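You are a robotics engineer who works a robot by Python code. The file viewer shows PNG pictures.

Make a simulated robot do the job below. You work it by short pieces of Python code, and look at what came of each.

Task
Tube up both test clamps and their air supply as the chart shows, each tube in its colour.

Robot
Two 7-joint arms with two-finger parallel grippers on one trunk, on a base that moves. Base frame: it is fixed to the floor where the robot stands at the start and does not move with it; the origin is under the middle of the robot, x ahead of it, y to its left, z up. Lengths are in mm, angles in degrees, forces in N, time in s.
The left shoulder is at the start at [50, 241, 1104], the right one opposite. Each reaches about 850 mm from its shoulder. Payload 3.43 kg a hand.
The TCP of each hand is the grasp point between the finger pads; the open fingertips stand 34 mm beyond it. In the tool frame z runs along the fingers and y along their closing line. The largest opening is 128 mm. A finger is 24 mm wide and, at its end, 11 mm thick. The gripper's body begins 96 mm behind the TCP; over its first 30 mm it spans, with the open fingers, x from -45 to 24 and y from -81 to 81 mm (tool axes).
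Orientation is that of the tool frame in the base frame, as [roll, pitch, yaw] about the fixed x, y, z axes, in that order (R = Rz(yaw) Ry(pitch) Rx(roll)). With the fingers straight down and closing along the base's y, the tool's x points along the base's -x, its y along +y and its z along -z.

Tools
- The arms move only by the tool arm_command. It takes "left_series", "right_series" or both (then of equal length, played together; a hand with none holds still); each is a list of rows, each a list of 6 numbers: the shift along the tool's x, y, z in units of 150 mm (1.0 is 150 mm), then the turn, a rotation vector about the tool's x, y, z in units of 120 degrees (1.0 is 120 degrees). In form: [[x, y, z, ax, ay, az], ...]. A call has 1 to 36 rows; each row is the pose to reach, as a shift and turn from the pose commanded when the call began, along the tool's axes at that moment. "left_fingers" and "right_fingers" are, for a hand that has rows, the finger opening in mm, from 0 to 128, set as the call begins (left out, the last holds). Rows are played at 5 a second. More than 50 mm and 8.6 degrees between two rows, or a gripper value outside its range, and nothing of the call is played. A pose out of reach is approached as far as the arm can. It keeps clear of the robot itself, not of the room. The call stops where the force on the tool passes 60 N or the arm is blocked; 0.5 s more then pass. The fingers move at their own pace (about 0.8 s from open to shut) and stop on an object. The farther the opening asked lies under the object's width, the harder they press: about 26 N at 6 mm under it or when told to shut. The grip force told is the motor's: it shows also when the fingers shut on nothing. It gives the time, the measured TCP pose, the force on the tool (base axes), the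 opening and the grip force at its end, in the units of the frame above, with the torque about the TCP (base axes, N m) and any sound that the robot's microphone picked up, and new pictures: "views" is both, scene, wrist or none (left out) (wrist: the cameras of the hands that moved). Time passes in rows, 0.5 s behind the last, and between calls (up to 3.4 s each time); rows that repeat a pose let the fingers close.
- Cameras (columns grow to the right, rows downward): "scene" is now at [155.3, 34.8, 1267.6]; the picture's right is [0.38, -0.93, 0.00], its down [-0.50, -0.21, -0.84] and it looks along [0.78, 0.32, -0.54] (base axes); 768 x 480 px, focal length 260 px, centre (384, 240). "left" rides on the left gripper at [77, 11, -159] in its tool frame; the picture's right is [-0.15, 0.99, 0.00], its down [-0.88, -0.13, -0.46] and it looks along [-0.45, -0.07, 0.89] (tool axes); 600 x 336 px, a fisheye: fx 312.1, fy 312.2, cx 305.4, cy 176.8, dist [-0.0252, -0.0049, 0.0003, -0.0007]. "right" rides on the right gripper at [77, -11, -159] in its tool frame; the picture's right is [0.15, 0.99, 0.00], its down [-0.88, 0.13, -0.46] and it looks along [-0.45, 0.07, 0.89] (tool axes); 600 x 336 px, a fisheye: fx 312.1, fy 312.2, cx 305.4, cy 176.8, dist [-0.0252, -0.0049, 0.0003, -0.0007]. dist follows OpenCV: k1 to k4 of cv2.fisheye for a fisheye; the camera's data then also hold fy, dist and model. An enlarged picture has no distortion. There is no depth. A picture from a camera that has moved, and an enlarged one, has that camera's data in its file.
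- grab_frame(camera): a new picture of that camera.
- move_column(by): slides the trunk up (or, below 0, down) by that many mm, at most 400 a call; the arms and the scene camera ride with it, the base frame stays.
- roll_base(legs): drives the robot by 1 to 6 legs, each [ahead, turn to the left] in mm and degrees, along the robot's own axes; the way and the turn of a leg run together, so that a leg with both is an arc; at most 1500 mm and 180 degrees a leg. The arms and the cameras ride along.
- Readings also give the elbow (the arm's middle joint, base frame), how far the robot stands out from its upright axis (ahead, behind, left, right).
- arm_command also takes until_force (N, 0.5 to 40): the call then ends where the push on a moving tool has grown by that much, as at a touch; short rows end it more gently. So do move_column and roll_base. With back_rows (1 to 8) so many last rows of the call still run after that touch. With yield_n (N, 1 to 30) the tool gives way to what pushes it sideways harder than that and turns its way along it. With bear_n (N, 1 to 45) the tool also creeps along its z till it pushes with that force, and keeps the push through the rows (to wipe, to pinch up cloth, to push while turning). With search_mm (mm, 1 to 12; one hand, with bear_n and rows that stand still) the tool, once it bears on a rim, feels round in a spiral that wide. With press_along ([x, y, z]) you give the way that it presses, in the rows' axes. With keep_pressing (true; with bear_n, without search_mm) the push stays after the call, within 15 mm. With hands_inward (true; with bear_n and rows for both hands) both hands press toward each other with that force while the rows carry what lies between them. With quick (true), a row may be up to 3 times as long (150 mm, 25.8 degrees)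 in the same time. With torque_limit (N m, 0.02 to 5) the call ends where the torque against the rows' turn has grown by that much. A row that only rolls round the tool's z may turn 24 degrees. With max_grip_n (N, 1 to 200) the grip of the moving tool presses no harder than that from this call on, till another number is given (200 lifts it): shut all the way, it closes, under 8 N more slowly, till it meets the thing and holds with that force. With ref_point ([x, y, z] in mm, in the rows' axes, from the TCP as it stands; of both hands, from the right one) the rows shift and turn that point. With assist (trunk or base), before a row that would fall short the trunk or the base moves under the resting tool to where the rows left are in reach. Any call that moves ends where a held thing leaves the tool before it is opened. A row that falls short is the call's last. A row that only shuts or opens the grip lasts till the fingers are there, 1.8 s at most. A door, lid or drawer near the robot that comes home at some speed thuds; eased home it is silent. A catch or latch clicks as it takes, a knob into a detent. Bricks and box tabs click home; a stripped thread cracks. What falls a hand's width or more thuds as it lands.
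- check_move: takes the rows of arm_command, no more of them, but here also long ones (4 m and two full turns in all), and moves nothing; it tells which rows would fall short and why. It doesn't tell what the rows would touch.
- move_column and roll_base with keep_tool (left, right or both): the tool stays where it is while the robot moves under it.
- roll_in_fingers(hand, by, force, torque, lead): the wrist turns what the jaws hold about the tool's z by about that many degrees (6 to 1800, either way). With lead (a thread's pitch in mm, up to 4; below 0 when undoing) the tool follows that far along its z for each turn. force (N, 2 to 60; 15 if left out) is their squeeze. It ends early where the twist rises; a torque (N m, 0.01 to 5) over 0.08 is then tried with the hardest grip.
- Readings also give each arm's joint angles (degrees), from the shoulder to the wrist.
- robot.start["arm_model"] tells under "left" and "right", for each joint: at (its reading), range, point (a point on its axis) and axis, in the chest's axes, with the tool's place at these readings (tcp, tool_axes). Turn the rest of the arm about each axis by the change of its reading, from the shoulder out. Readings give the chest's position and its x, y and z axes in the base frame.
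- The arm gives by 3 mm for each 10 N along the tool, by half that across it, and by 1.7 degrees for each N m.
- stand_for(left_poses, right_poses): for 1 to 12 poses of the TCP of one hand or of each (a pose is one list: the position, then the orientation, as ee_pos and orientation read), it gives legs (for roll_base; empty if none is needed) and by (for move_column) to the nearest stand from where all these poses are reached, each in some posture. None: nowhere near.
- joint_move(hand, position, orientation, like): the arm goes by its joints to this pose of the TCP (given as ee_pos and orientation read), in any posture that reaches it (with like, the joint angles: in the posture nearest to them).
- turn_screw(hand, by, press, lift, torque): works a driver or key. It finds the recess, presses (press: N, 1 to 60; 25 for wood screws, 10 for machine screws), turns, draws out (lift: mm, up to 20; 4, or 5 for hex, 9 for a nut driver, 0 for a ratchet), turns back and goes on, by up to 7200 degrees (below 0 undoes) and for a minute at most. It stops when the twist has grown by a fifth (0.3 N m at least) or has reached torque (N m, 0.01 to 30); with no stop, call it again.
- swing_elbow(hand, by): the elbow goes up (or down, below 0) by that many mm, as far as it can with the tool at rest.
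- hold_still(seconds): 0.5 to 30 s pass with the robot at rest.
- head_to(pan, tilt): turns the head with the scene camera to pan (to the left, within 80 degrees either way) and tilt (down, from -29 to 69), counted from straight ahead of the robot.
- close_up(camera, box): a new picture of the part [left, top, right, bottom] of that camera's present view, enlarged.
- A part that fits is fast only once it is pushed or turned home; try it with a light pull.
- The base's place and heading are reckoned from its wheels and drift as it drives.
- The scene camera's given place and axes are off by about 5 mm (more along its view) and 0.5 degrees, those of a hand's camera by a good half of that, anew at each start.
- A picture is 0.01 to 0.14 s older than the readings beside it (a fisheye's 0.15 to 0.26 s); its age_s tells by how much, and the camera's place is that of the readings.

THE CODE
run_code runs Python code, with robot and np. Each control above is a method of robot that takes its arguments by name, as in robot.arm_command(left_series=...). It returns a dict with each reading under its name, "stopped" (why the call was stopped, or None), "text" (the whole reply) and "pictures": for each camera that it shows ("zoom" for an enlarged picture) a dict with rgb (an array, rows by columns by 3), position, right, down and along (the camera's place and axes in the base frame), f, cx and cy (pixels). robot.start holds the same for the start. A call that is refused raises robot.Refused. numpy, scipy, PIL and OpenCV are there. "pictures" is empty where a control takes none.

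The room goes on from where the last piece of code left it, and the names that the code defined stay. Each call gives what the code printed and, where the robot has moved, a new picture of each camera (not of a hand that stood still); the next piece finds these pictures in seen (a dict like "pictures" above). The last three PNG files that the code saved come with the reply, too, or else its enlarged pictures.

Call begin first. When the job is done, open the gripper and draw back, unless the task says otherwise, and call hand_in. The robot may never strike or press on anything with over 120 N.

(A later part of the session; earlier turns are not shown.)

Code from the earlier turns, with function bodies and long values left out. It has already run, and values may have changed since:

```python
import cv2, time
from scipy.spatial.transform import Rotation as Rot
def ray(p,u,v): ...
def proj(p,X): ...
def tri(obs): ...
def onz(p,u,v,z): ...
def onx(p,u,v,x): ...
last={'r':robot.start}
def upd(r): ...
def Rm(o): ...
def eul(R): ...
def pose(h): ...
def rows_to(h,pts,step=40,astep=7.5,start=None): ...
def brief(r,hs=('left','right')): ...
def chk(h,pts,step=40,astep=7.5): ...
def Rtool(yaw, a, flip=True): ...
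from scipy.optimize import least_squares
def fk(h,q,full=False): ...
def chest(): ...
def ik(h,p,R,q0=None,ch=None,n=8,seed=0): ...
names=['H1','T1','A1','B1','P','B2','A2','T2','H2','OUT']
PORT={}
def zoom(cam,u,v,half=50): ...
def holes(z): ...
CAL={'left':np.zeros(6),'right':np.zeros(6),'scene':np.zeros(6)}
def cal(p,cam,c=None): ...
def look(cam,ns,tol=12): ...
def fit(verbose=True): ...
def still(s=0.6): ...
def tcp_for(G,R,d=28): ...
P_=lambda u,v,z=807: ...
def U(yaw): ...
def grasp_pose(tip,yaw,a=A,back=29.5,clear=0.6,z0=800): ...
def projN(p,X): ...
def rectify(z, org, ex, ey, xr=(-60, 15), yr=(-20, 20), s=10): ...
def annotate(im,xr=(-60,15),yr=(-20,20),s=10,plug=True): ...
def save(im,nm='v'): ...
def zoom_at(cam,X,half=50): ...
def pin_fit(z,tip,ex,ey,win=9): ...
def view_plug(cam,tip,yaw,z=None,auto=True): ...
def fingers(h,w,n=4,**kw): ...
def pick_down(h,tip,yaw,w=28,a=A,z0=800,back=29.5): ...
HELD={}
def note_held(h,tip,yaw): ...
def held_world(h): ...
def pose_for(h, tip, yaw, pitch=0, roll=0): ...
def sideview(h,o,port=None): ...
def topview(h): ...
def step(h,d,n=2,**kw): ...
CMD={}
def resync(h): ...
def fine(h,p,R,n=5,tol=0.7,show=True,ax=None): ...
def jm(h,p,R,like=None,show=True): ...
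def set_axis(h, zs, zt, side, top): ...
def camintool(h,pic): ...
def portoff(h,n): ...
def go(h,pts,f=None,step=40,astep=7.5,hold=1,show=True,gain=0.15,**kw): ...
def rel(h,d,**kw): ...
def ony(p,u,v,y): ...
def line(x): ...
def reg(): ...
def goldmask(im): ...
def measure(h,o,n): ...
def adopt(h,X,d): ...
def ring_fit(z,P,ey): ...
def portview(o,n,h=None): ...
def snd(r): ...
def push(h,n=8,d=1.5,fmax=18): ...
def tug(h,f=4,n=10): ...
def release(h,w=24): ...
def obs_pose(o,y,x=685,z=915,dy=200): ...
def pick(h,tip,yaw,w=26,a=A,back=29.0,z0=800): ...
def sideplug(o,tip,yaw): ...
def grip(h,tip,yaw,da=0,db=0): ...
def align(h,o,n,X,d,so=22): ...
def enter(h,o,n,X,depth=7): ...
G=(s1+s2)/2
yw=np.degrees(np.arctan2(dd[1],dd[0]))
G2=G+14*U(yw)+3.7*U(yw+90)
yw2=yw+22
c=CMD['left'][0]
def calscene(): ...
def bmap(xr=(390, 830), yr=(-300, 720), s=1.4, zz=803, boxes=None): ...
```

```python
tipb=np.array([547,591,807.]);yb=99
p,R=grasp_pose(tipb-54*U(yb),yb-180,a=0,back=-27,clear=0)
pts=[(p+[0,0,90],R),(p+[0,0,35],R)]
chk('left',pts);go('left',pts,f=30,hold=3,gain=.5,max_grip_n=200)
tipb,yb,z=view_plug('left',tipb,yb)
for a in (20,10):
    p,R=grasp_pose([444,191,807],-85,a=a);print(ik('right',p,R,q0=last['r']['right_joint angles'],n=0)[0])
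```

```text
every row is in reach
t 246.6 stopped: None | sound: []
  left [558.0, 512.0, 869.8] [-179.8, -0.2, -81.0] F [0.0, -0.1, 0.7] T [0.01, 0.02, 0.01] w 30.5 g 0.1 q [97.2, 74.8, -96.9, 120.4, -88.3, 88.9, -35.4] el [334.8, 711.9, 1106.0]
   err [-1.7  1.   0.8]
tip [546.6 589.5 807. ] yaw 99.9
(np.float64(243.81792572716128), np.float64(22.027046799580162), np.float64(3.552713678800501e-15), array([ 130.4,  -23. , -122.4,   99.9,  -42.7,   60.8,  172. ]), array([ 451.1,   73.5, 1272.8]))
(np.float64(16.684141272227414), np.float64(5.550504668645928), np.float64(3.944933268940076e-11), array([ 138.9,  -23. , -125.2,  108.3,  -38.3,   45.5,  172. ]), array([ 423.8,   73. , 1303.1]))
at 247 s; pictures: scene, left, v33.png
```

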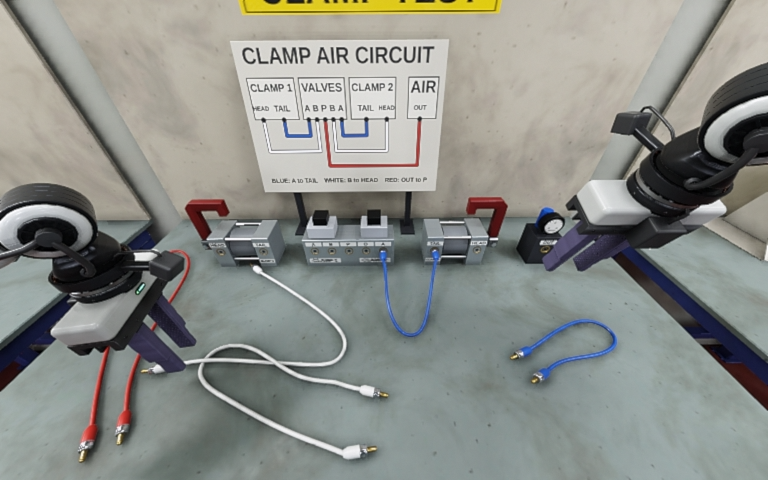

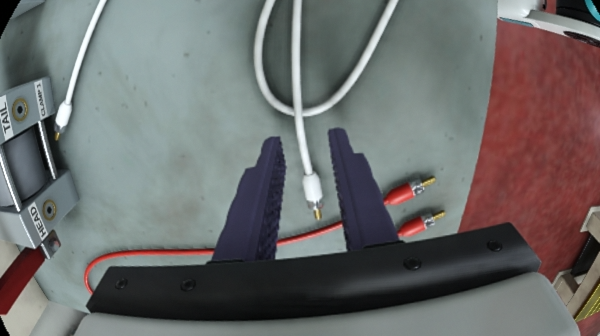

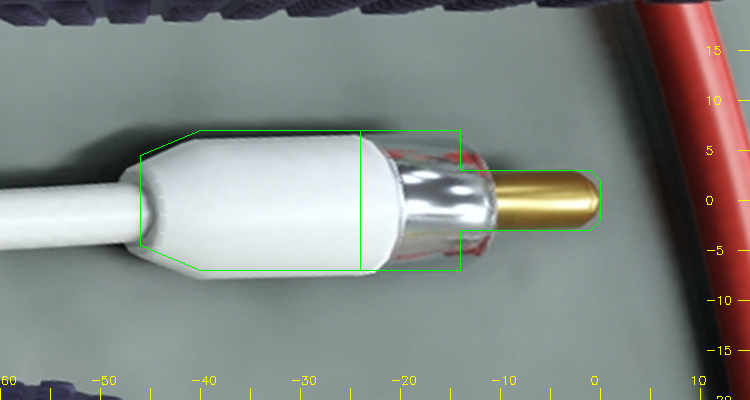

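```python
Cb=tipb-28*U(yb)
pick('left',Cb,yb-180,w=26,a=0,back=0)
rel('left',[0,0,0.4],show=False)
fingers('left',0,6)
c=CMD['left'][0].copy();R=CMD['left'][1];print(c)
R2=Rtool(-78,0)
go('left',[(c+[0,0,20],None),([553,490,c[2]+22],R2),([543,420,c[2]+18],R2)],step=8,hold=2)
z=robot.close_up(camera='scene',box=[130,240,450,480])
```

```text
t 251.4 stopped: stopped in row 6 (left hand): the force on the tool changed by as much as was asked; the commanded pose now lies on the row's line, as far along as the tool got | sound: []
  left [550.7, 561.1, 835.0] [-179.9, 0.1, -80.0] F [0.3, -0.5, -0.2] T [-0.01, -0.04, -0.02] w 26.4 g 0.0 q [92.4, 81.7, -98.2, 117.7, -92.6, 84.6, -43.8] el [299.7, 723.4, 1095.2]
   err [-0.8 -0.8  5. ]
touch dz [-0.8 -0.8  1. ]
t 253.6 stopped: None | sound: []
  left [550.6, 561.1, 835.0] [-179.9, 0.1, -80.0] F [-0.2, 0.1, 0.7] T [-0.02, -0.03, 0.0] w 12.6 g 25.8 q [92.4, 81.7, -98.2, 117.7, -92.6, 84.6, -43.8] el [299.7, 723.4, 1095.2]
[550.7 561.1 835.4]
t 258.3 stopped: None | sound: []
  left [543.8, 420.2, 851.7] [-180.0, 0.0, -78.4] F [0.1, 0.1, -0.3] T [-0.01, 0.02, 0.03] w 12.6 g 26.0 q [91.0, 62.0, -94.4, 126.4, -91.9, 86.7, -13.8] el [396.2, 681.2, 1105.1]
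   err [ 0.8  0.2 -1.7]
at 258 s; pictures: scene, left, 454_zoom.png
```

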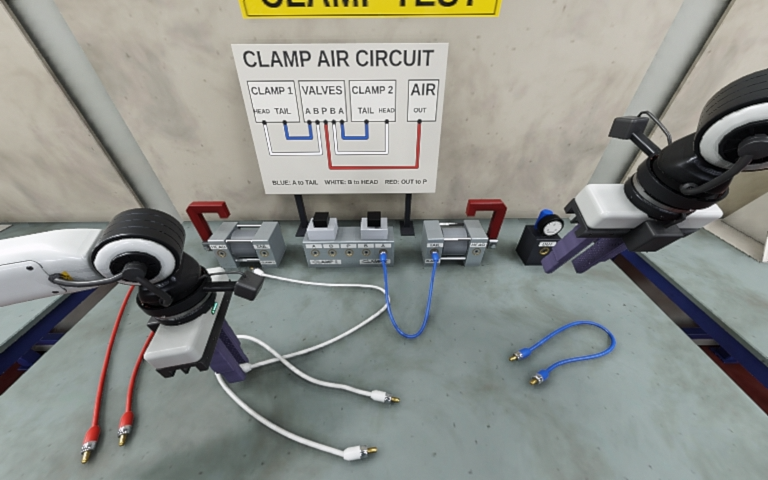

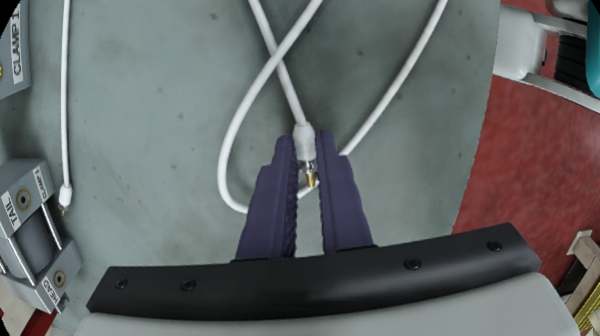

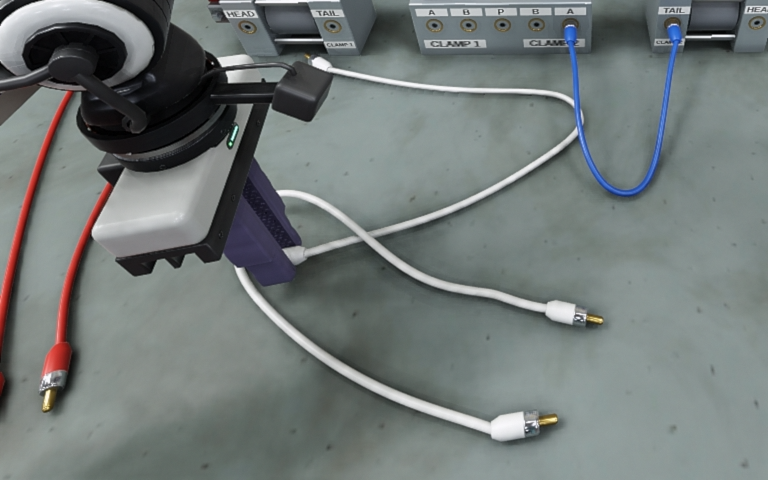

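```python
go('left',[([556,410,c[2]+16],Rtool(-72,0)),([556,410,c[2]+9],Rtool(-72,0))],step=5,hold=2)
z=cal(zoom('left',300,140,120),'left')
save(annotate(rectify(z,np.array([556,410,803.]),U(-90),U(0),(-80,70),(-70,70),s=5)[0],(-80,70),(-70,70),s=5,plug=False))
```

```text
t 260.0 stopped: None | sound: []
  left [556.5, 409.7, 843.9] [179.9, -0.2, -72.4] F [0.2, 0.2, -1.3] T [0.0, -0.02, 0.02] w 12.6 g 26.1 q [89.6, 58.9, -94.5, 123.3, -92.7, 85.9, -7.7] el [410.6, 672.6, 1099.9]
   err [ 0.5 -0.3 -0.5]
at 260 s; pictures: scene, left, v34.png
```

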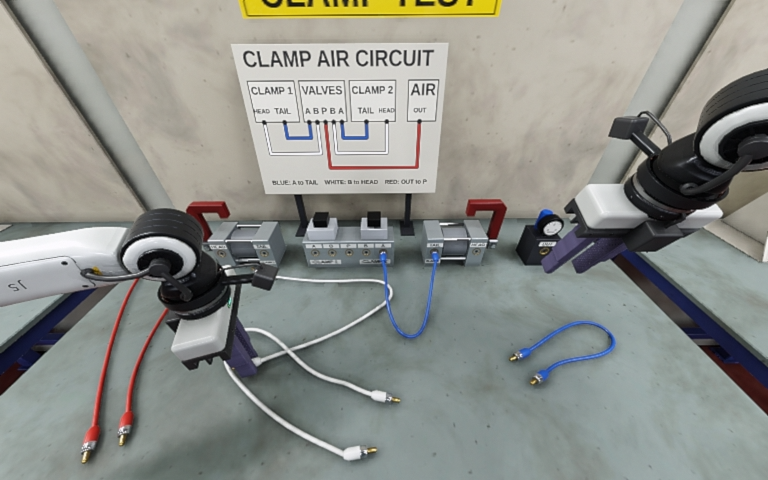

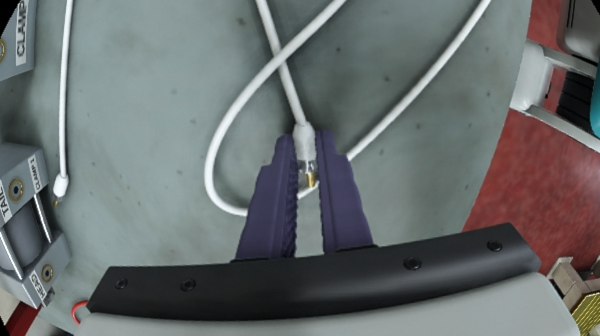

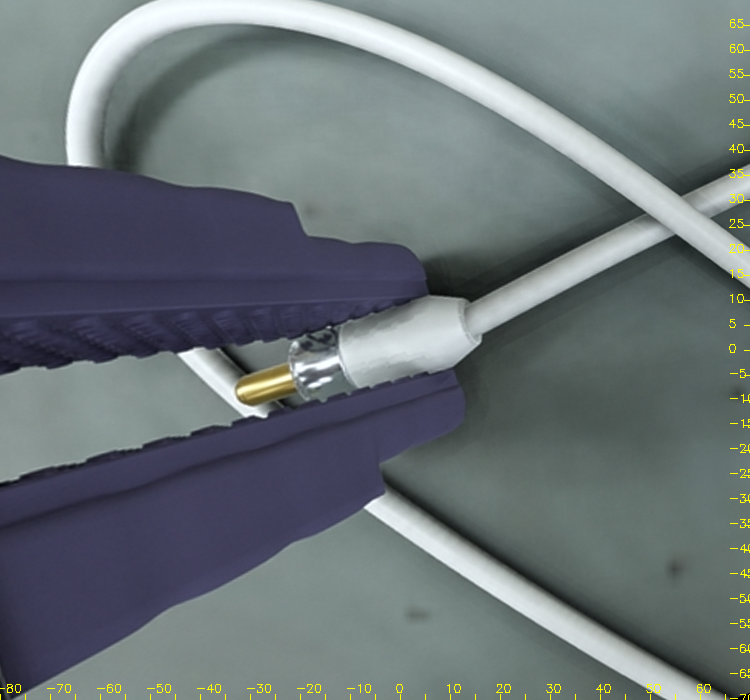

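```python
go('left',[([566,380,c[2]+6],Rtool(-80,0))],step=5,hold=2)
z=cal(zoom('left',300,140,120),'left')
save(annotate(rectify(z,np.array([566,380,803.]),U(-90),U(0),(-80,70),(-70,70),s=5)[0],(-80,70),(-70,70),s=5,plug=False))
```

```text
t 262.0 stopped: None | sound: []
  left [567.2, 381.1, 840.7] [180.0, -0.1, -79.8] F [-0.7, 0.3, 0.3] T [0.03, -0.02, 0.08] w 12.6 g 25.9 q [89.0, 52.7, -94.1, 120.6, -92.9, 85.9, -11.8] el [435.1, 650.9, 1099.1]
   err [ 1.2  1.1 -0.7]
at 262 s; pictures: scene, left, v35.png
```

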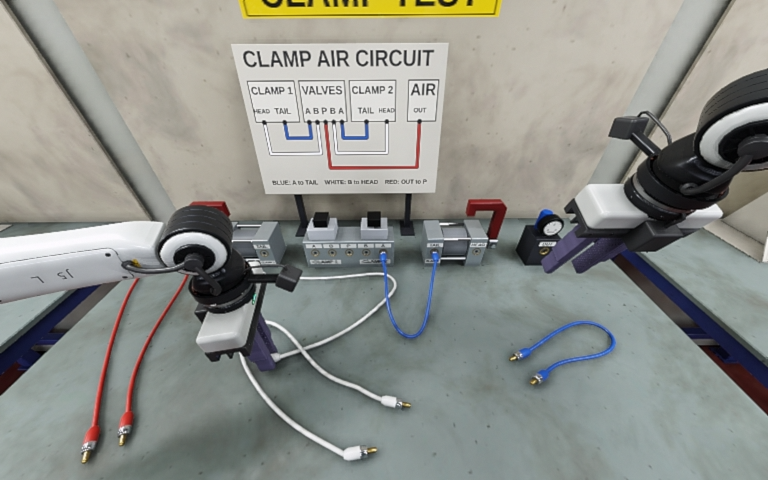

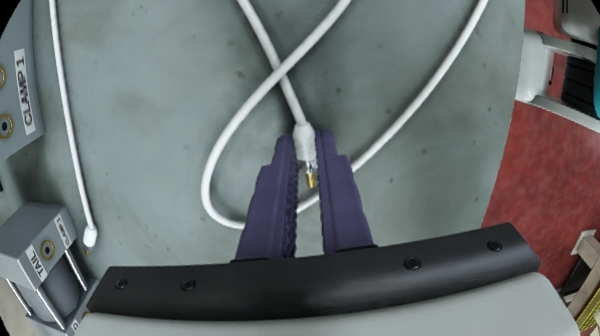

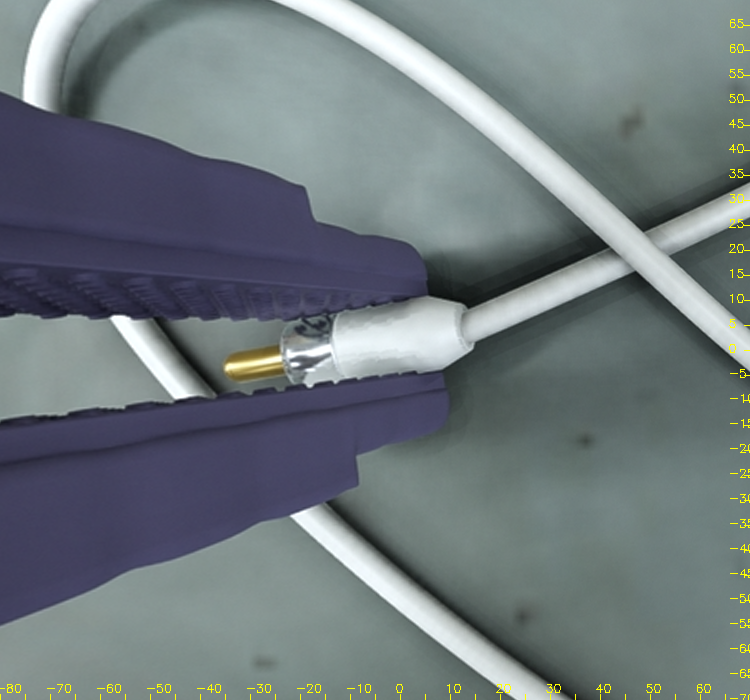

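```python
rel('left',[0,0,-9],step=1.5,until_force=3)
fingers('left',24)
go('left',[(CMD['left'][0]+[0,0,60],None),([600,520,990],Rtool(-60,10))],hold=2,f=40)
bmap()
```

```text
t 263.9 stopped: stopped in row 7 (left hand): the force on the tool changed by as much as was asked; the commanded pose now lies on the row's line, as far along as the tool got | sound: []
  left [565.7, 381.0, 833.1] [-179.9, -0.1, -79.8] F [0.5, 0.3, 0.4] T [0.04, 0.01, 0.03] w 12.6 g 26.2 q [88.1, 52.6, -94.6, 120.6, -94.0, 85.2, -11.5] el [435.5, 653.4, 1097.3]
   err [-0.5  0.8  0.8]
t 265.2 stopped: None | sound: []
  left [565.7, 381.0, 833.2] [180.0, -0.1, -79.8] F [-0.2, 0.1, -0.4] T [-0.02, 0.02, -0.01] w 23.9 g 0.0 q [88.1, 52.6, -94.6, 120.6, -94.0, 85.2, -11.5] el [435.5, 653.4, 1097.3]
t 267.3 stopped: None | sound: []
  left [602.8, 523.1, 992.4] [179.8, -10.0, -60.2] F [0.6, -1.1, -0.9] T [-0.01, 0.03, 0.03] w 39.8 g 0.0 q [100.2, 73.1, -79.6, 106.9, -76.6, 99.3, -23.4] el [339.6, 707.8, 1126.4]
   err [2.8 3.1 2.4]
at 268 s; pictures: scene, left, m36.png
```

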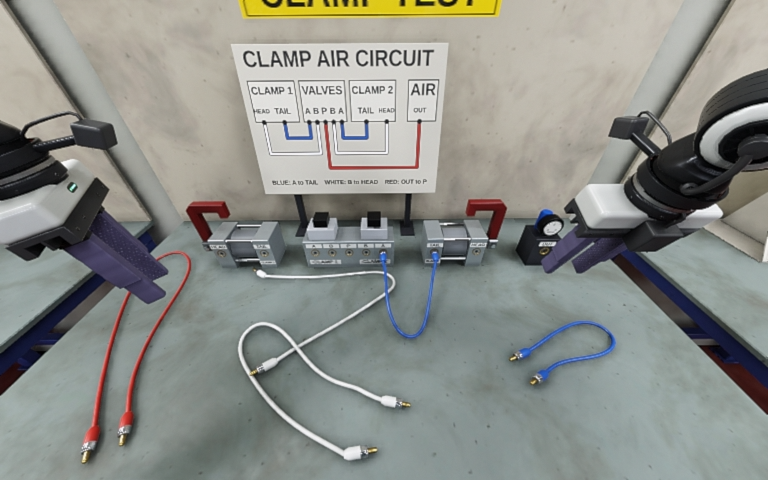

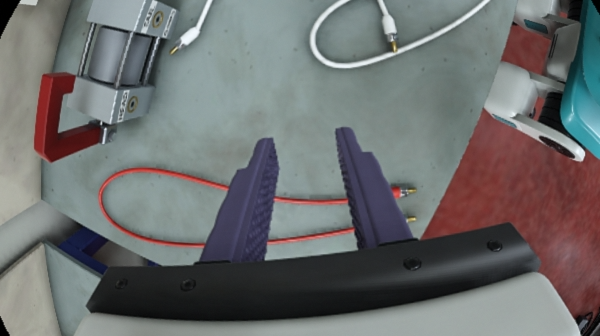

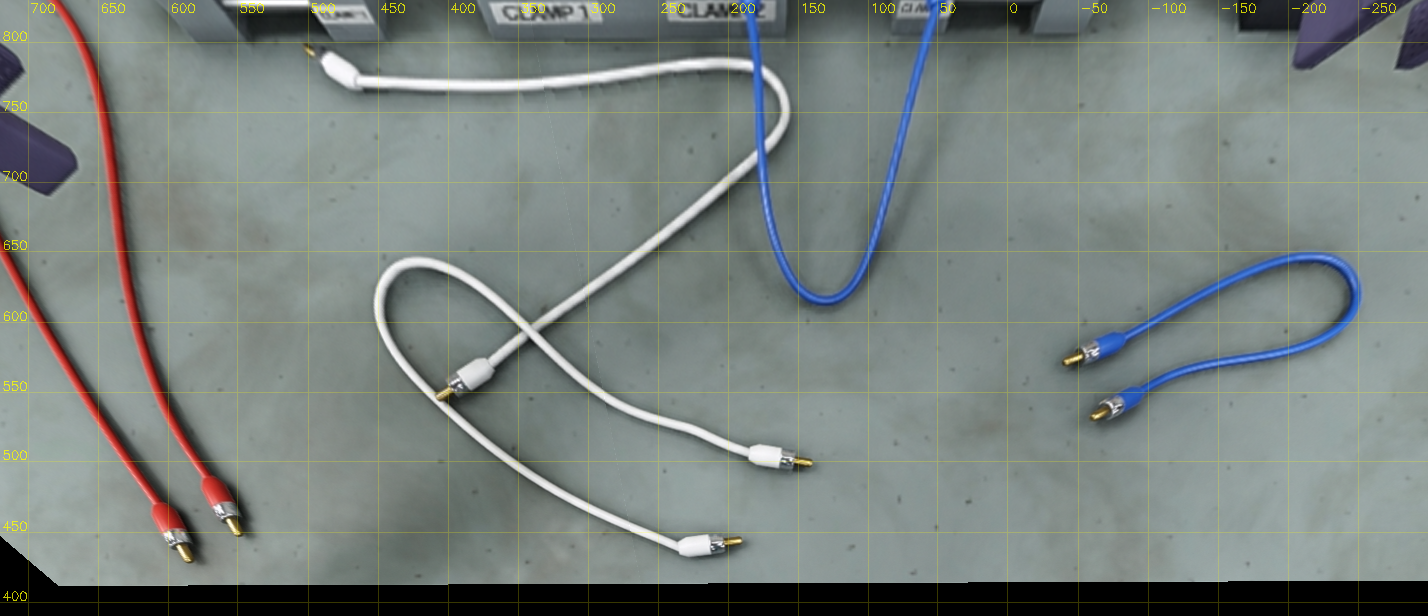

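```python
r=upd(robot.move_column(by=80));still(.6);resync('left');resync('right');brief(last['r']);print(last['r']['chest position'])
G=np.array([597,447,803.]);yw=12
p,R=grasp_pose(G,yw,a=3,back=0,clear=0)
pts=[(p+[0,0,90],R),(p+[0,0,30],R)]
chk('left',pts);go('left',pts,f=28,hold=3,gain=.5)
z=zoom_at('left',G-20*U(yw),70);save(annotate(rectify(z,G,U(yw),U(yw+90),(-70,40),(-50,30),s=7)[0],(-70,40),(-50,30),s=7,plug=False))
```

```text
t 269.8 stopped: None | sound: []
  left [600.7, 523.4, 1071.4] [179.8, -9.8, -60.2] F [-0.3, -1.2, -0.5] T [-0.02, 0.0, 0.02] w 39.8 g 0.0 q [101.7, 73.3, -81.7, 107.3, -76.4, 98.5, -23.5] el [336.5, 709.4, 1210.8]
  right [645.9, -118.5, 1057.0] [180.0, -20.4, -0.2] F [-0.7, 0.1, 0.2] T [0.02, 0.0, -0.01] w 39.8 g 0.0 q [116.4, 65.8, -102.8, 118.1, -91.2, 82.5, 52.1] el [362.0, -338.1, 1245.5]
[181.9, 177.7, 1185.5]
every row is in reach
t 273.2 stopped: None | sound: []
  left [595.2, 447.9, 866.8] [-180.0, -3.0, 12.3] F [0.0, -0.3, 0.2] T [-0.02, 0.0, 0.02] w 28.0 g 0.0 q [84.0, 60.4, -98.0, 115.2, -101.2, 78.3, 68.7] el [402.3, 675.3, 1161.9]
   err [-0.1  1.3  2.2]
at 273 s; pictures: scene, right, left, v37.png
```

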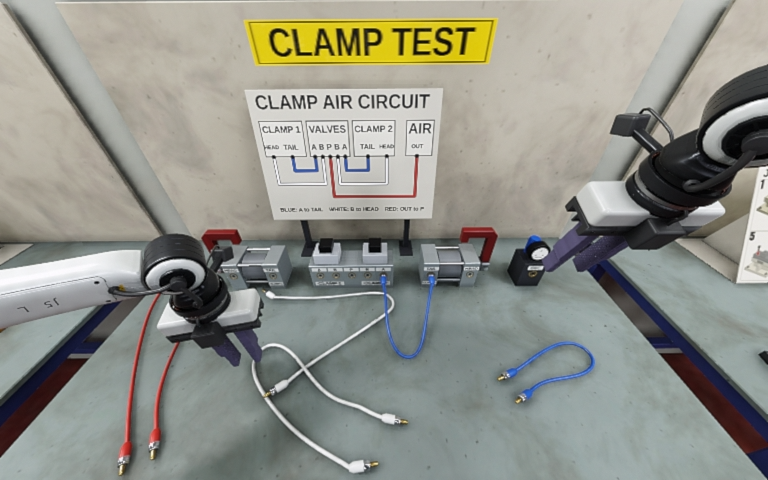

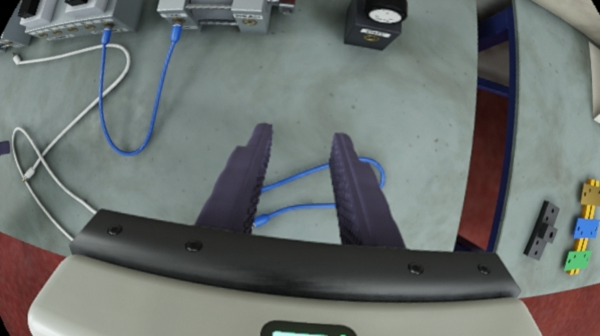

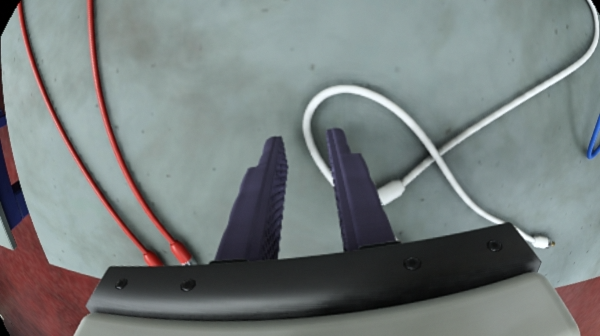

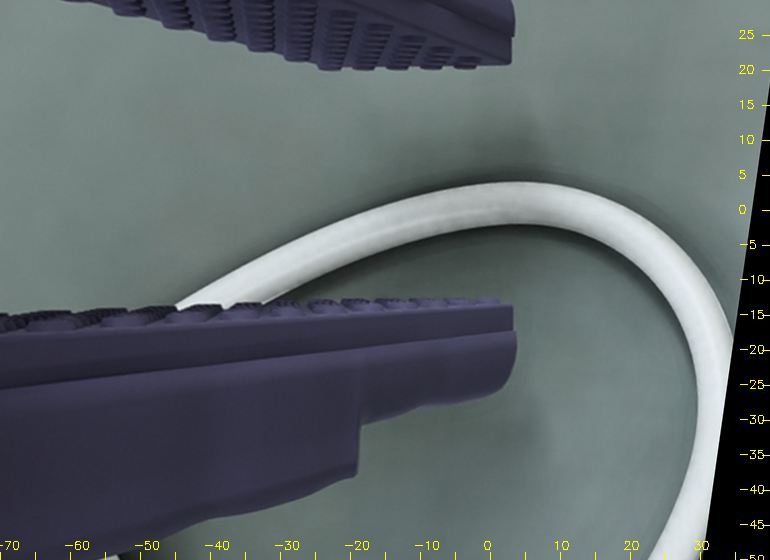

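```python
G2=G-10*U(yw)-0.8*U(yw+90);yw2=yw+13
pick('left',G2,yw2,w=22,a=3,back=0)
rel('left',[0,0,0.4],show=False)
fingers('left',0,7,max_grip_n=12)
c=CMD['left'][0].copy()
pts=[(c+[-10,18,3],Rtool(yw2+3,3)),(c+[-25,28,55],Rtool(yw2+8,3)),(c+[-75,42,55],Rtool(yw2+22,3))]
chk('left',pts);go('left',pts,step=7,astep=3,hold=2)
z=robot.close_up(camera='scene',box=[130,280,450,480])
```

```text
t 277.7 stopped: stopped in row 6 (left hand): the force on the tool changed by as much as was asked; the commanded pose now lies on the row's line, as far along as the tool got | sound: []
  left [587.6, 443.2, 834.3] [180.0, -3.0, 24.8] F [-0.5, -0.2, -0.1] T [0.05, 0.06, 0.0] w 22.1 g 0.0 q [78.4, 59.0, -98.9, 114.7, -106.8, 75.2, 83.7] el [407.7, 674.1, 1149.5]
   err [ 1.8 -0.2  3.7]
touch dz [ 1.8 -0.2 -0.3]
t 280.7 stopped: None | sound: []
  left [587.6, 443.2, 834.3] [179.8, -3.0, 25.4] F [0.2, -1.0, 0.4] T [-0.02, -0.02, 0.0] w 5.2 g 14.1 q [78.3, 59.0, -98.8, 114.7, -106.8, 75.3, 84.2] el [407.7, 674.1, 1149.5]
every row is in reach
t 285.0 stopped: None | sound: []
  left [511.2, 484.4, 890.0] [179.6, -3.1, 47.4] F [-0.3, 0.7, 0.4] T [-0.07, 0.01, 0.04] w 5.2 g 13.8 q [80.6, 76.2, -94.1, 132.3, -103.8, 82.2, 104.9] el [326.7, 714.4, 1173.6]
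   err [-1.4 -0.8  0.3]
at 285 s; pictures: scene, left, 482_zoom.png
```

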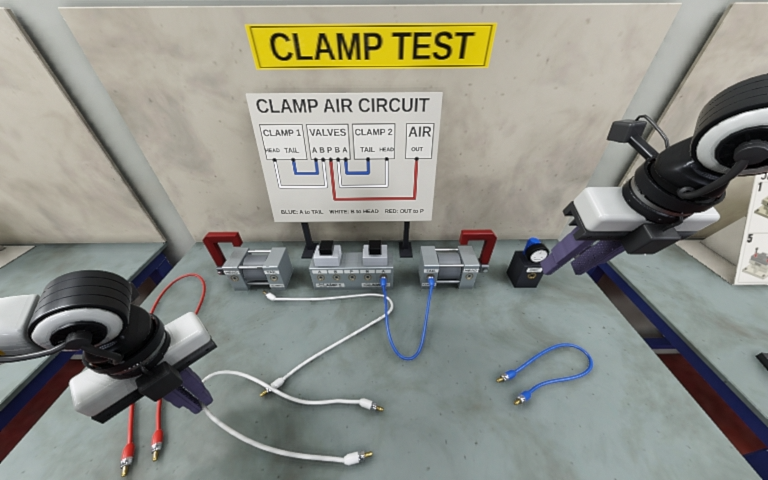

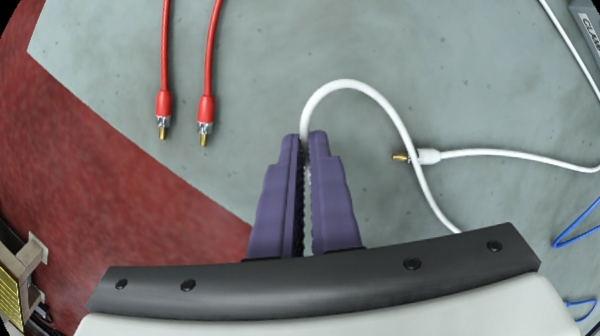

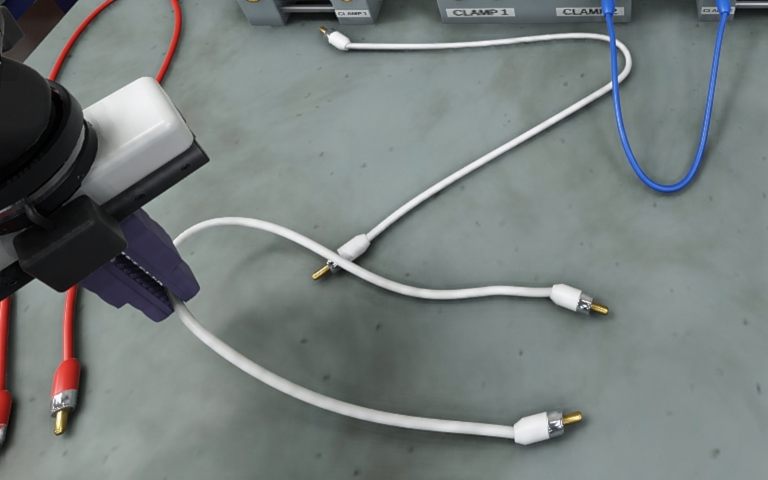

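```python
pts=[(c+[-118,45,50],Rtool(yw2+34,3)),(c+[-118,45,4],Rtool(yw2+34,3))]
chk('left',pts);go('left',pts,step=7,astep=3,hold=2,until_force=4)
fingers('left',22)
go('left',[(CMD['left'][0]+[0,0,60],None),([600,560,1000],Rtool(0,10))],hold=2,f=40,max_grip_n=200)
r=upd(robot.head_to(pan=0,tilt=45))
bmap(boxes=([0,160,512,480],[256,160,768,480]))
```

```text
every row is in reach
t 289.2 stopped: None | sound: []
  left [467.6, 487.4, 838.2] [179.9, -2.8, 59.0] F [0.3, 0.1, -0.3] T [0.01, 0.0, 0.04] w 5.2 g 14.2 q [71.3, 79.3, -98.4, 136.5, -115.1, 75.9, 120.4] el [303.2, 718.3, 1161.9]
   err [-2.  -0.8 -0.5]
t 290.6 stopped: None | sound: []
  left [467.6, 487.5, 838.2] [179.9, -2.8, 59.0] F [-0.3, -0.7, -0.3] T [-0.03, 0.0, 0.03] w 22.2 g 0.1 q [71.3, 79.3, -98.4, 136.5, -115.1, 75.9, 120.4] el [303.2, 718.3, 1161.9]
t 293.1 stopped: None | sound: []
  left [598.2, 558.1, 998.1] [179.9, -9.8, 0.0] F [0.2, -0.2, -0.1] T [0.0, -0.02, 0.02] w 39.4 g 0.0 q [87.3, 80.1, -79.8, 116.3, -92.9, 88.9, 36.2] el [304.4, 720.2, 1192.3]
   err [-1.8 -1.9 -1.9]
at 294 s; pictures: scene, left, m38.png
```

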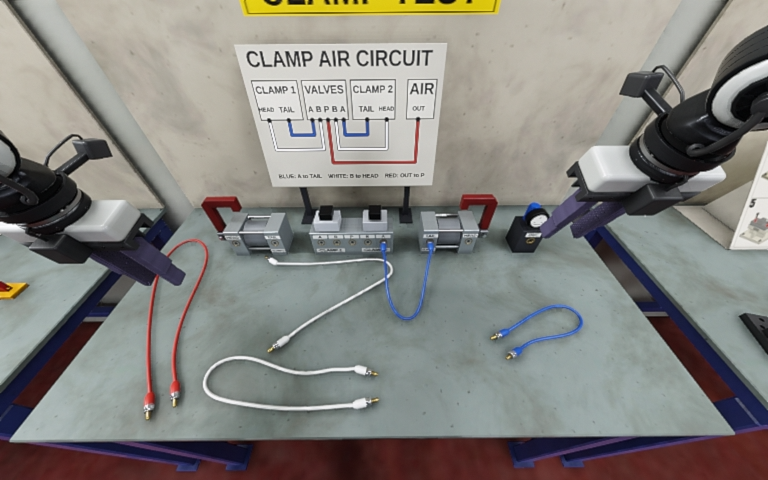

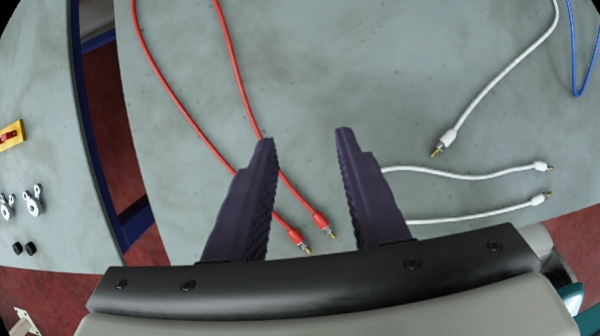

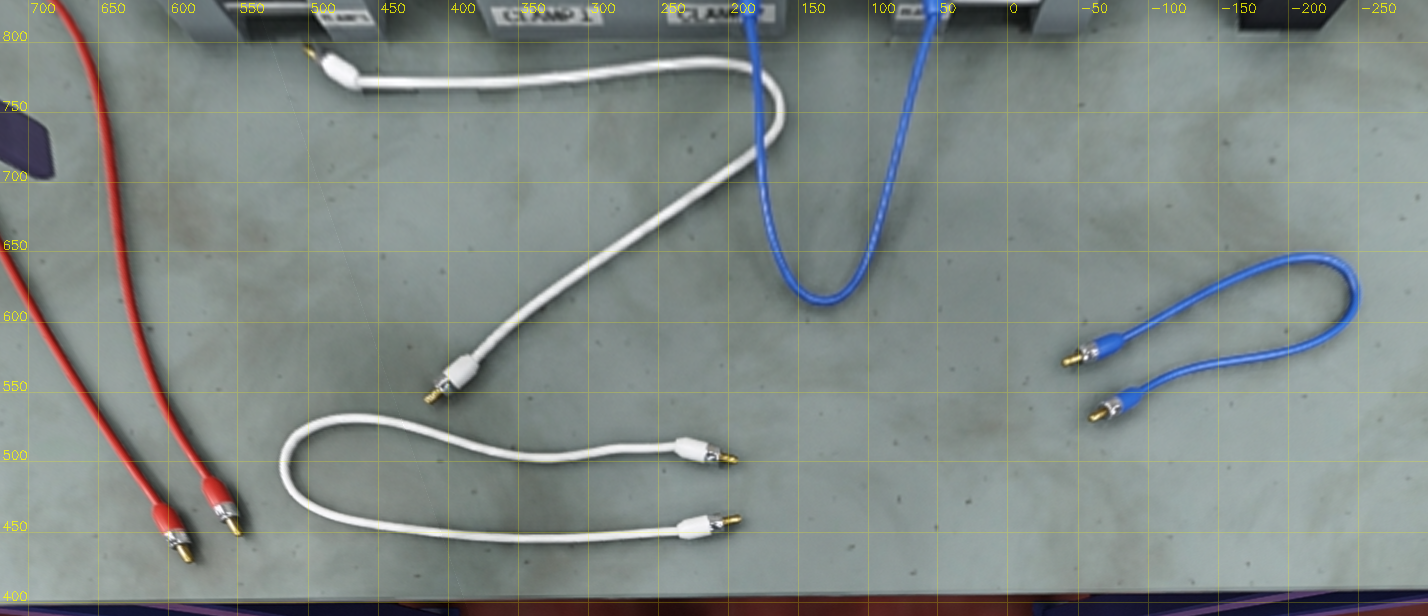

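```python
go('right',[([600,-300,1020],Rtool(10,25))])
tip=np.array([501,193,807.]);yaw=-103
p,R=grasp_pose(tip,yaw)
pts=[([560,380,980],Rtool(-50,15)),(p+[0,0,100],R),(p+[0,0,40],R)]
chk('left',pts);go('left',pts,f=30,hold=3,gain=.5)
tip,yaw,z=view_plug('left',tip,yaw)
```

```text
t 295.8 stopped: None | sound: []
  right [602.5, -298.8, 1019.0] [-179.8, -25.0, 10.0] F [-0.5, -0.3, -0.5] T [-0.01, -0.02, 0.03] w 39.8 g 0.2 q [110.4, 97.3, -101.0, 112.2, -91.0, 74.6, 5.3] el [212.3, -373.0, 1182.9]
   err [ 2.5  1.2 -1. ]
every row is in reach
t 299.8 stopped: None | sound: []
  left [511.0, 232.4, 876.3] [179.9, -20.0, -102.6] F [-0.6, -0.2, -0.9] T [0.0, 0.0, 0.03] w 30.4 g 0.1 q [72.4, 40.8, -90.0, 122.6, -100.0, 68.9, -21.9] el [469.0, 604.5, 1119.3]
   err [ 0.7 -0.7 -0.4]
tip [500.4 194.1 807. ] yaw -104.0
at 300 s; pictures: scene, right, left, v39.png
```

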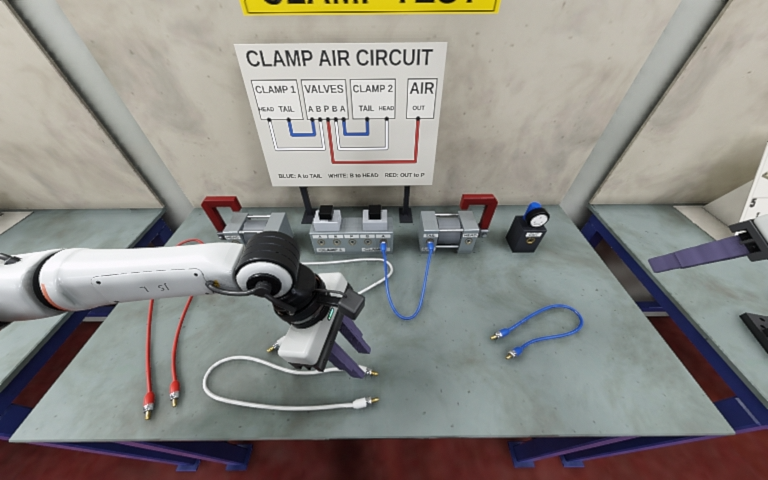

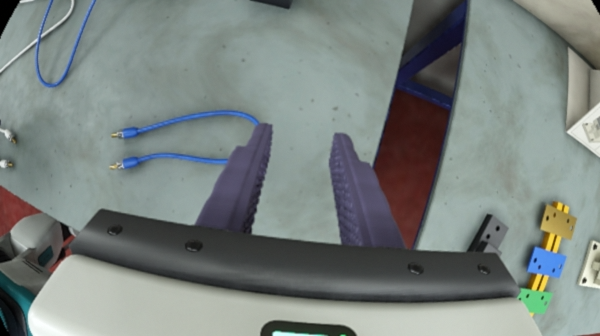

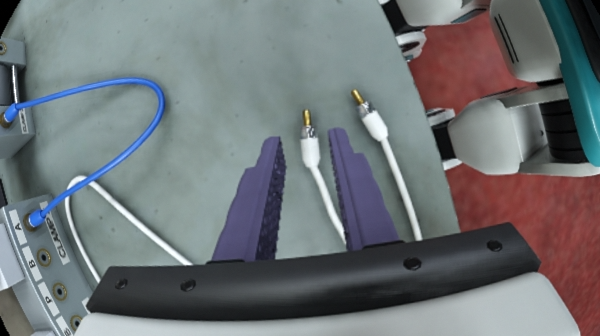

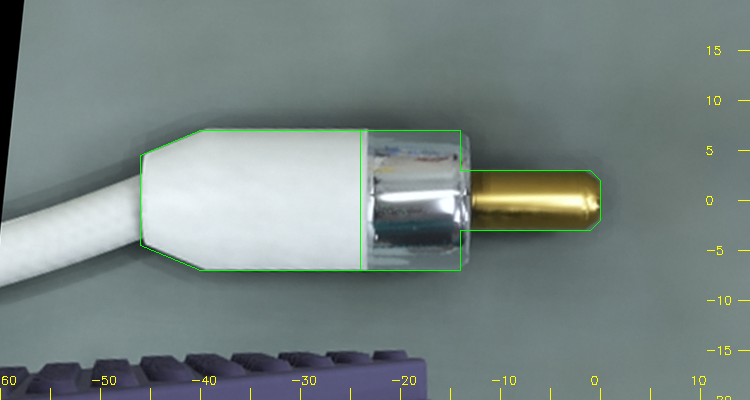

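```python
MOUNT={}
for h,sg in(('left',1),('right',-1)):
    R0=Rm(robot.start[h+'_orientation']);pc=robot.start['pictures'][h];C=R0.T@np.column_stack([pc['right'],pc['down'],pc['along']])
    u_,_,vt=np.linalg.svd(C);MOUNT[h]=(np.array([77,11.*sg,-159]),u_@vt)
def tool_from_cam(h,z):
    c=CAL[h];C2=np.column_stack([z['right'],z['down'],z['along']]);C=C2@Rot.from_rotvec(np.radians(c[3:])).as_matrix().T
    pos=z['position']-C@c[:3];R=C@MOUNT[h][1].T;return pos-R@MOUNT[h][0],R
def plug_rel(h,z,tip,yaw):
    p,R=tool_from_cam(h,z);c=p+34*R[:,2];e=tip-c;ym=np.degrees(np.arctan2(R[0,1],-R[1,1]))
    return e@U(yaw),(tip-30*U(yaw)-c)@U(yaw+90),(yaw-ym+180)%360-180
def take(h,tip,yaw,w=26,z0=800):
    pick(h,tip,yaw,w=w,z0=z0)
    tip,yaw,z=view_plug(h,tip,yaw);al,la,dy=plug_rel(h,z,tip,yaw);print('rel',round(al,1),round(la,1),round(dy,1))
    return tip,yaw,al,la
def close(h,tip,yaw,al,la):
    rel(h,(al-29.3)*U(yaw)+la*U(yaw+90)+[0,0,0.3],step=2,show=False)
    fingers(h,0,6)
    tip,yaw,z=view_plug(h,tip,yaw);print('rel',np.round(plug_rel(h,z,tip,yaw),1))
    HELD[h]=(np.array([27.0,0,41.0]),np.array([0.94,0,0.342]))
    return tip,yaw
tip,yaw,al,la=take('left',tip,yaw)
if abs(la)<5 and abs(al-29)<5: tip,yaw=close('left',tip,yaw,al,la)
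```

```text
t 303.9 stopped: stopped in row 6 (left hand): the force on the tool changed by as much as was asked; the commanded pose now lies on the row's line, as far along as the tool got | sound: []
  left [509.2, 233.3, 836.0] [-179.8, -19.9, -104.1] F [1.1, 0.7, 0.4] T [0.01, 0.02, 0.0] w 26.4 g 0.1 q [68.1, 40.3, -92.7, 119.6, -104.8, 65.5, -25.1] el [463.4, 602.9, 1097.8]
   err [-1.1 -0.2  3.9]
touch dz [-1.1 -0.2 -0.1]
tip [500.  193.3 807. ] yaw -104.0
rel 29.3 1.3 -0.0
t 306.2 stopped: None | sound: []
  left [511.3, 233.0, 835.3] [-179.9, -20.1, -104.1] F [0.5, -0.5, -0.2] T [0.0, 0.01, 0.03] w 12.9 g 26.5 q [68.2, 40.2, -92.6, 119.2, -104.5, 65.5, -25.5] el [462.6, 603.9, 1097.7]
tip [501.8 192.1 807. ] yaw -103.1
rel [30.4  1.   1. ]
at 306 s; pictures: scene, left, v40.png, v41.png
```

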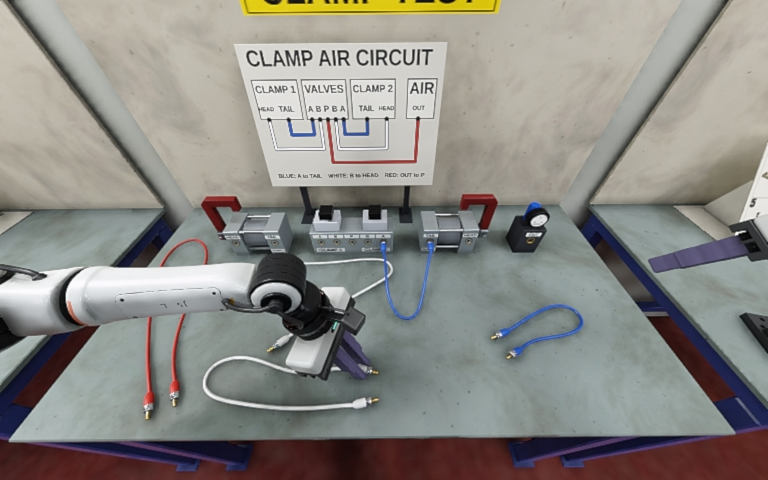

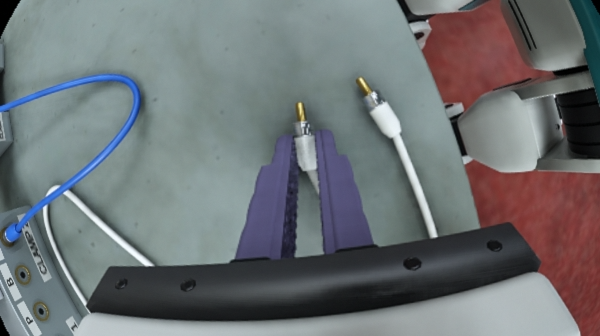

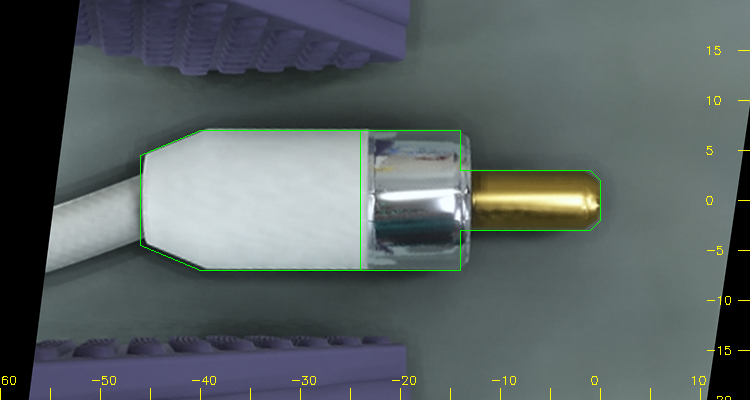

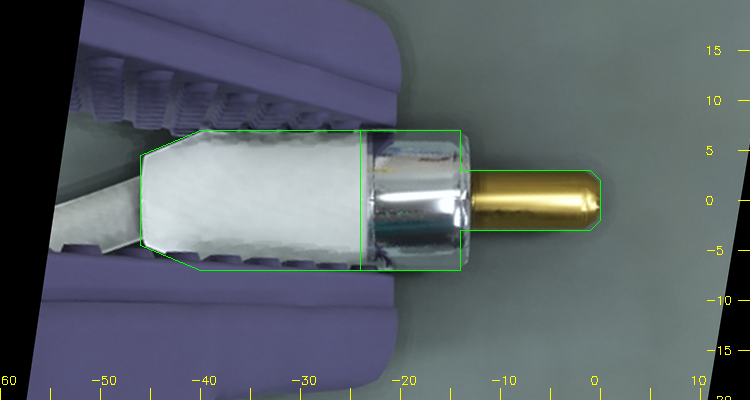

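```python
fingers('left',19);rel('left',2.3*U(yaw),step=1,show=False);fingers('left',0,6)
tip,yaw,z=view_plug('left',tip,yaw);print('rel',np.round(plug_rel('left',z,tip,yaw),1))
pts=[pose_for('left',tip+[5,-5,30],yaw),pose_for('left',[530,150,900],-90),pose_for('left',[570,60,930],-70)]
chk('left',pts);go('left',pts,step=12,astep=4,hold=2)
```

```text
t 307.6 stopped: None | sound: []
  left [511.3, 233.0, 835.3] [-179.9, -20.1, -104.1] F [-0.2, 0.2, -0.7] T [0.01, 0.01, 0.03] w 18.6 g 0.1 q [68.2, 40.2, -92.6, 119.2, -104.5, 65.5, -25.5] el [462.6, 603.9, 1097.7]
t 310.1 stopped: None | sound: []
  left [512.9, 231.4, 835.6] [-179.9, -20.1, -104.0] F [0.0, 0.3, 0.8] T [-0.04, -0.01, -0.01] w 13.0 g 26.2 q [68.1, 39.8, -92.6, 119.1, -104.6, 65.6, -25.3] el [466.4, 601.4, 1096.0]
tip [503. 192. 807.] yaw -104.4
rel [28.8  1.1 -0.3]
every row is in reach
t 314.5 stopped: None | sound: [('heard', 'thud, thud')]
  left [554.9, 97.6, 961.6] [-180.0, -20.2, -70.0] F [-0.5, 0.1, -0.2] T [-0.02, 0.01, 0.01] w 13.0 g 25.4 q [81.4, 13.9, -83.9, 109.9, -105.1, 78.2, 25.8] el [536.2, 471.4, 1149.7]
   err [-1.6  0.6  2.3]
at 315 s; pictures: scene, left, v42.png
```

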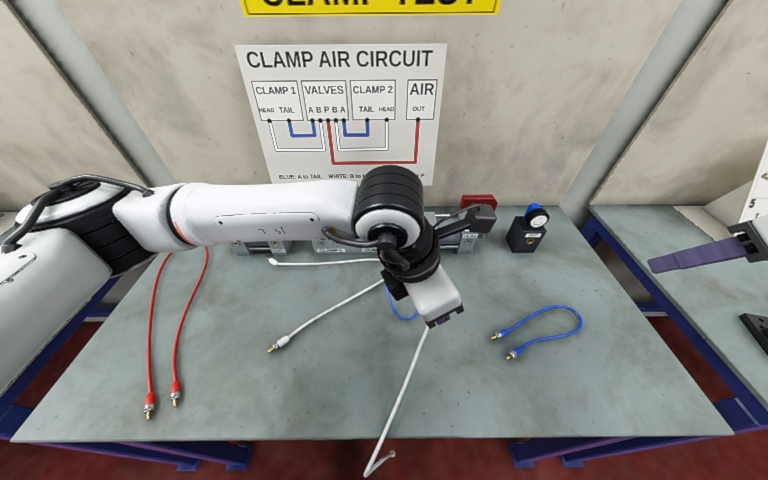

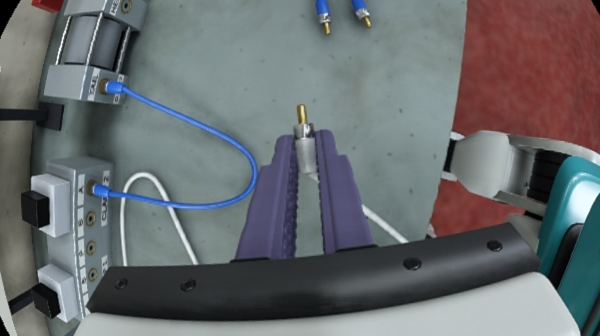

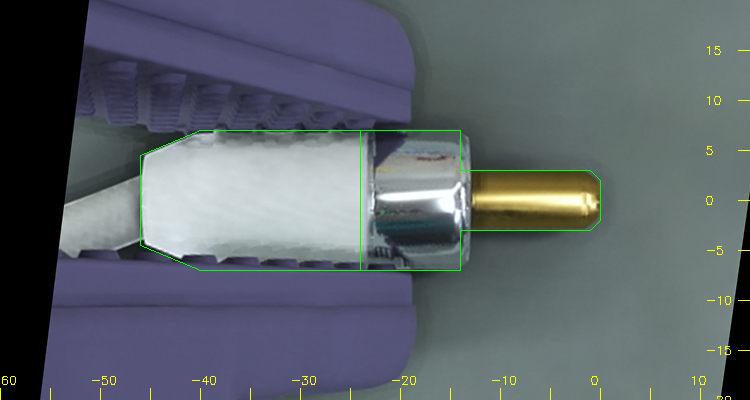

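```python
r=upd(robot.head_to(pan=0,tilt=56));Sx=cal(r['pictures']['scene'],'scene')
zz=robot.close_up(camera='scene',box=[300,280,500,440])
pts=[([480,-250,980],Rtool(70,40)),([400,-170,900],Rtool(95,45))]
chk('right',pts);go('right',pts,f=128,hold=3)
```

```text
every row is in reach
t 321.6 stopped: None | sound: []
  right [400.9, -165.2, 899.9] [-179.9, -45.0, 94.9] F [0.4, 0.1, 0.0] T [-0.03, -0.01, 0.0] w 127.9 g 0.1 q [110.7, 115.1, -128.8, 118.0, -61.3, 78.9, -97.3] el [126.9, -351.6, 1139.4]
   err [ 0.9  4.8 -0.1]
at 322 s; pictures: scene, right, 517_zoom.png
```

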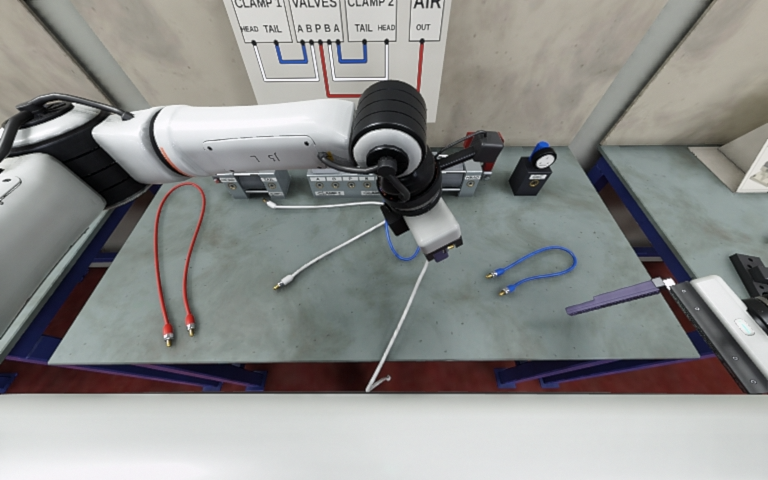

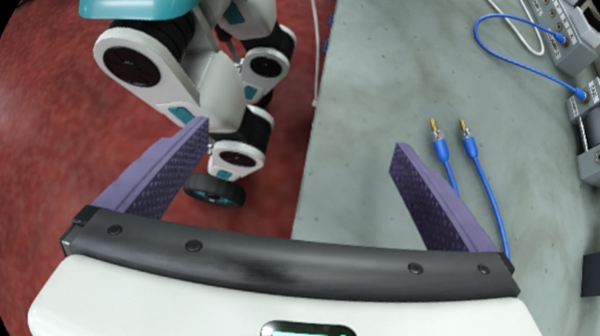

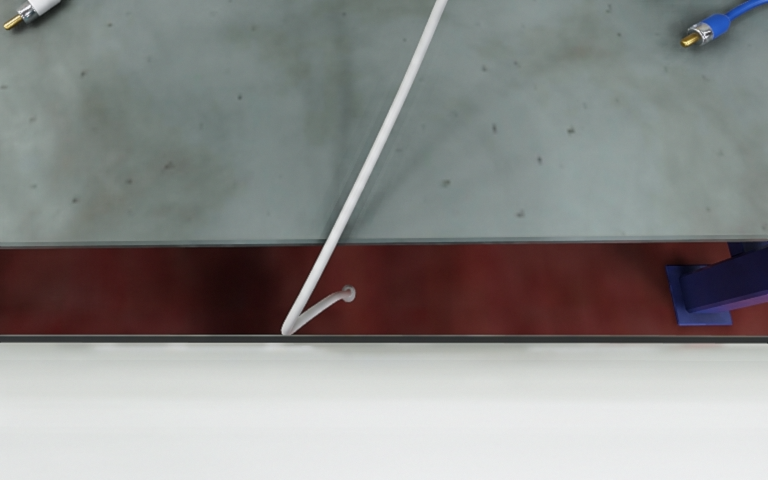

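```python
go('right',[([450,-300,1020],Rtool(70,45))],hold=2)
pts=[pose_for('left',[560,110,1060],-68,25),pose_for('left',[560,130,1200],-65,50)]
chk('left',pts+[pose_for('left',[560,130,1420],-65,60)])
r=go('left',pts,step=12,astep=4,hold=2,until_force=6)
```

```text
t 323.1 stopped: None | sound: []
  right [450.9, -301.6, 1020.7] [-180.0, -45.3, 70.1] F [0.3, 0.2, 0.2] T [0.03, 0.03, -0.03] w 127.9 g 0.0 q [113.2, 117.5, -102.4, 99.3, -53.6, 95.6, -81.5] el [116.0, -346.2, 1137.9]
   err [ 0.9 -1.6  0.7]
every row is in reach
t 333.5 stopped: None | sound: []
  left [539.8, 173.3, 1187.7] [179.5, -70.1, -64.5] F [-0.4, 0.0, -0.6] T [0.04, 0.0, -0.02] w 13.0 g 25.7 q [75.3, 52.2, -54.0, 143.4, -109.2, 48.7, 33.4] el [432.8, 653.0, 1153.0]
   err [-0. -0. -1.]
at 334 s; pictures: scene, right, left
```

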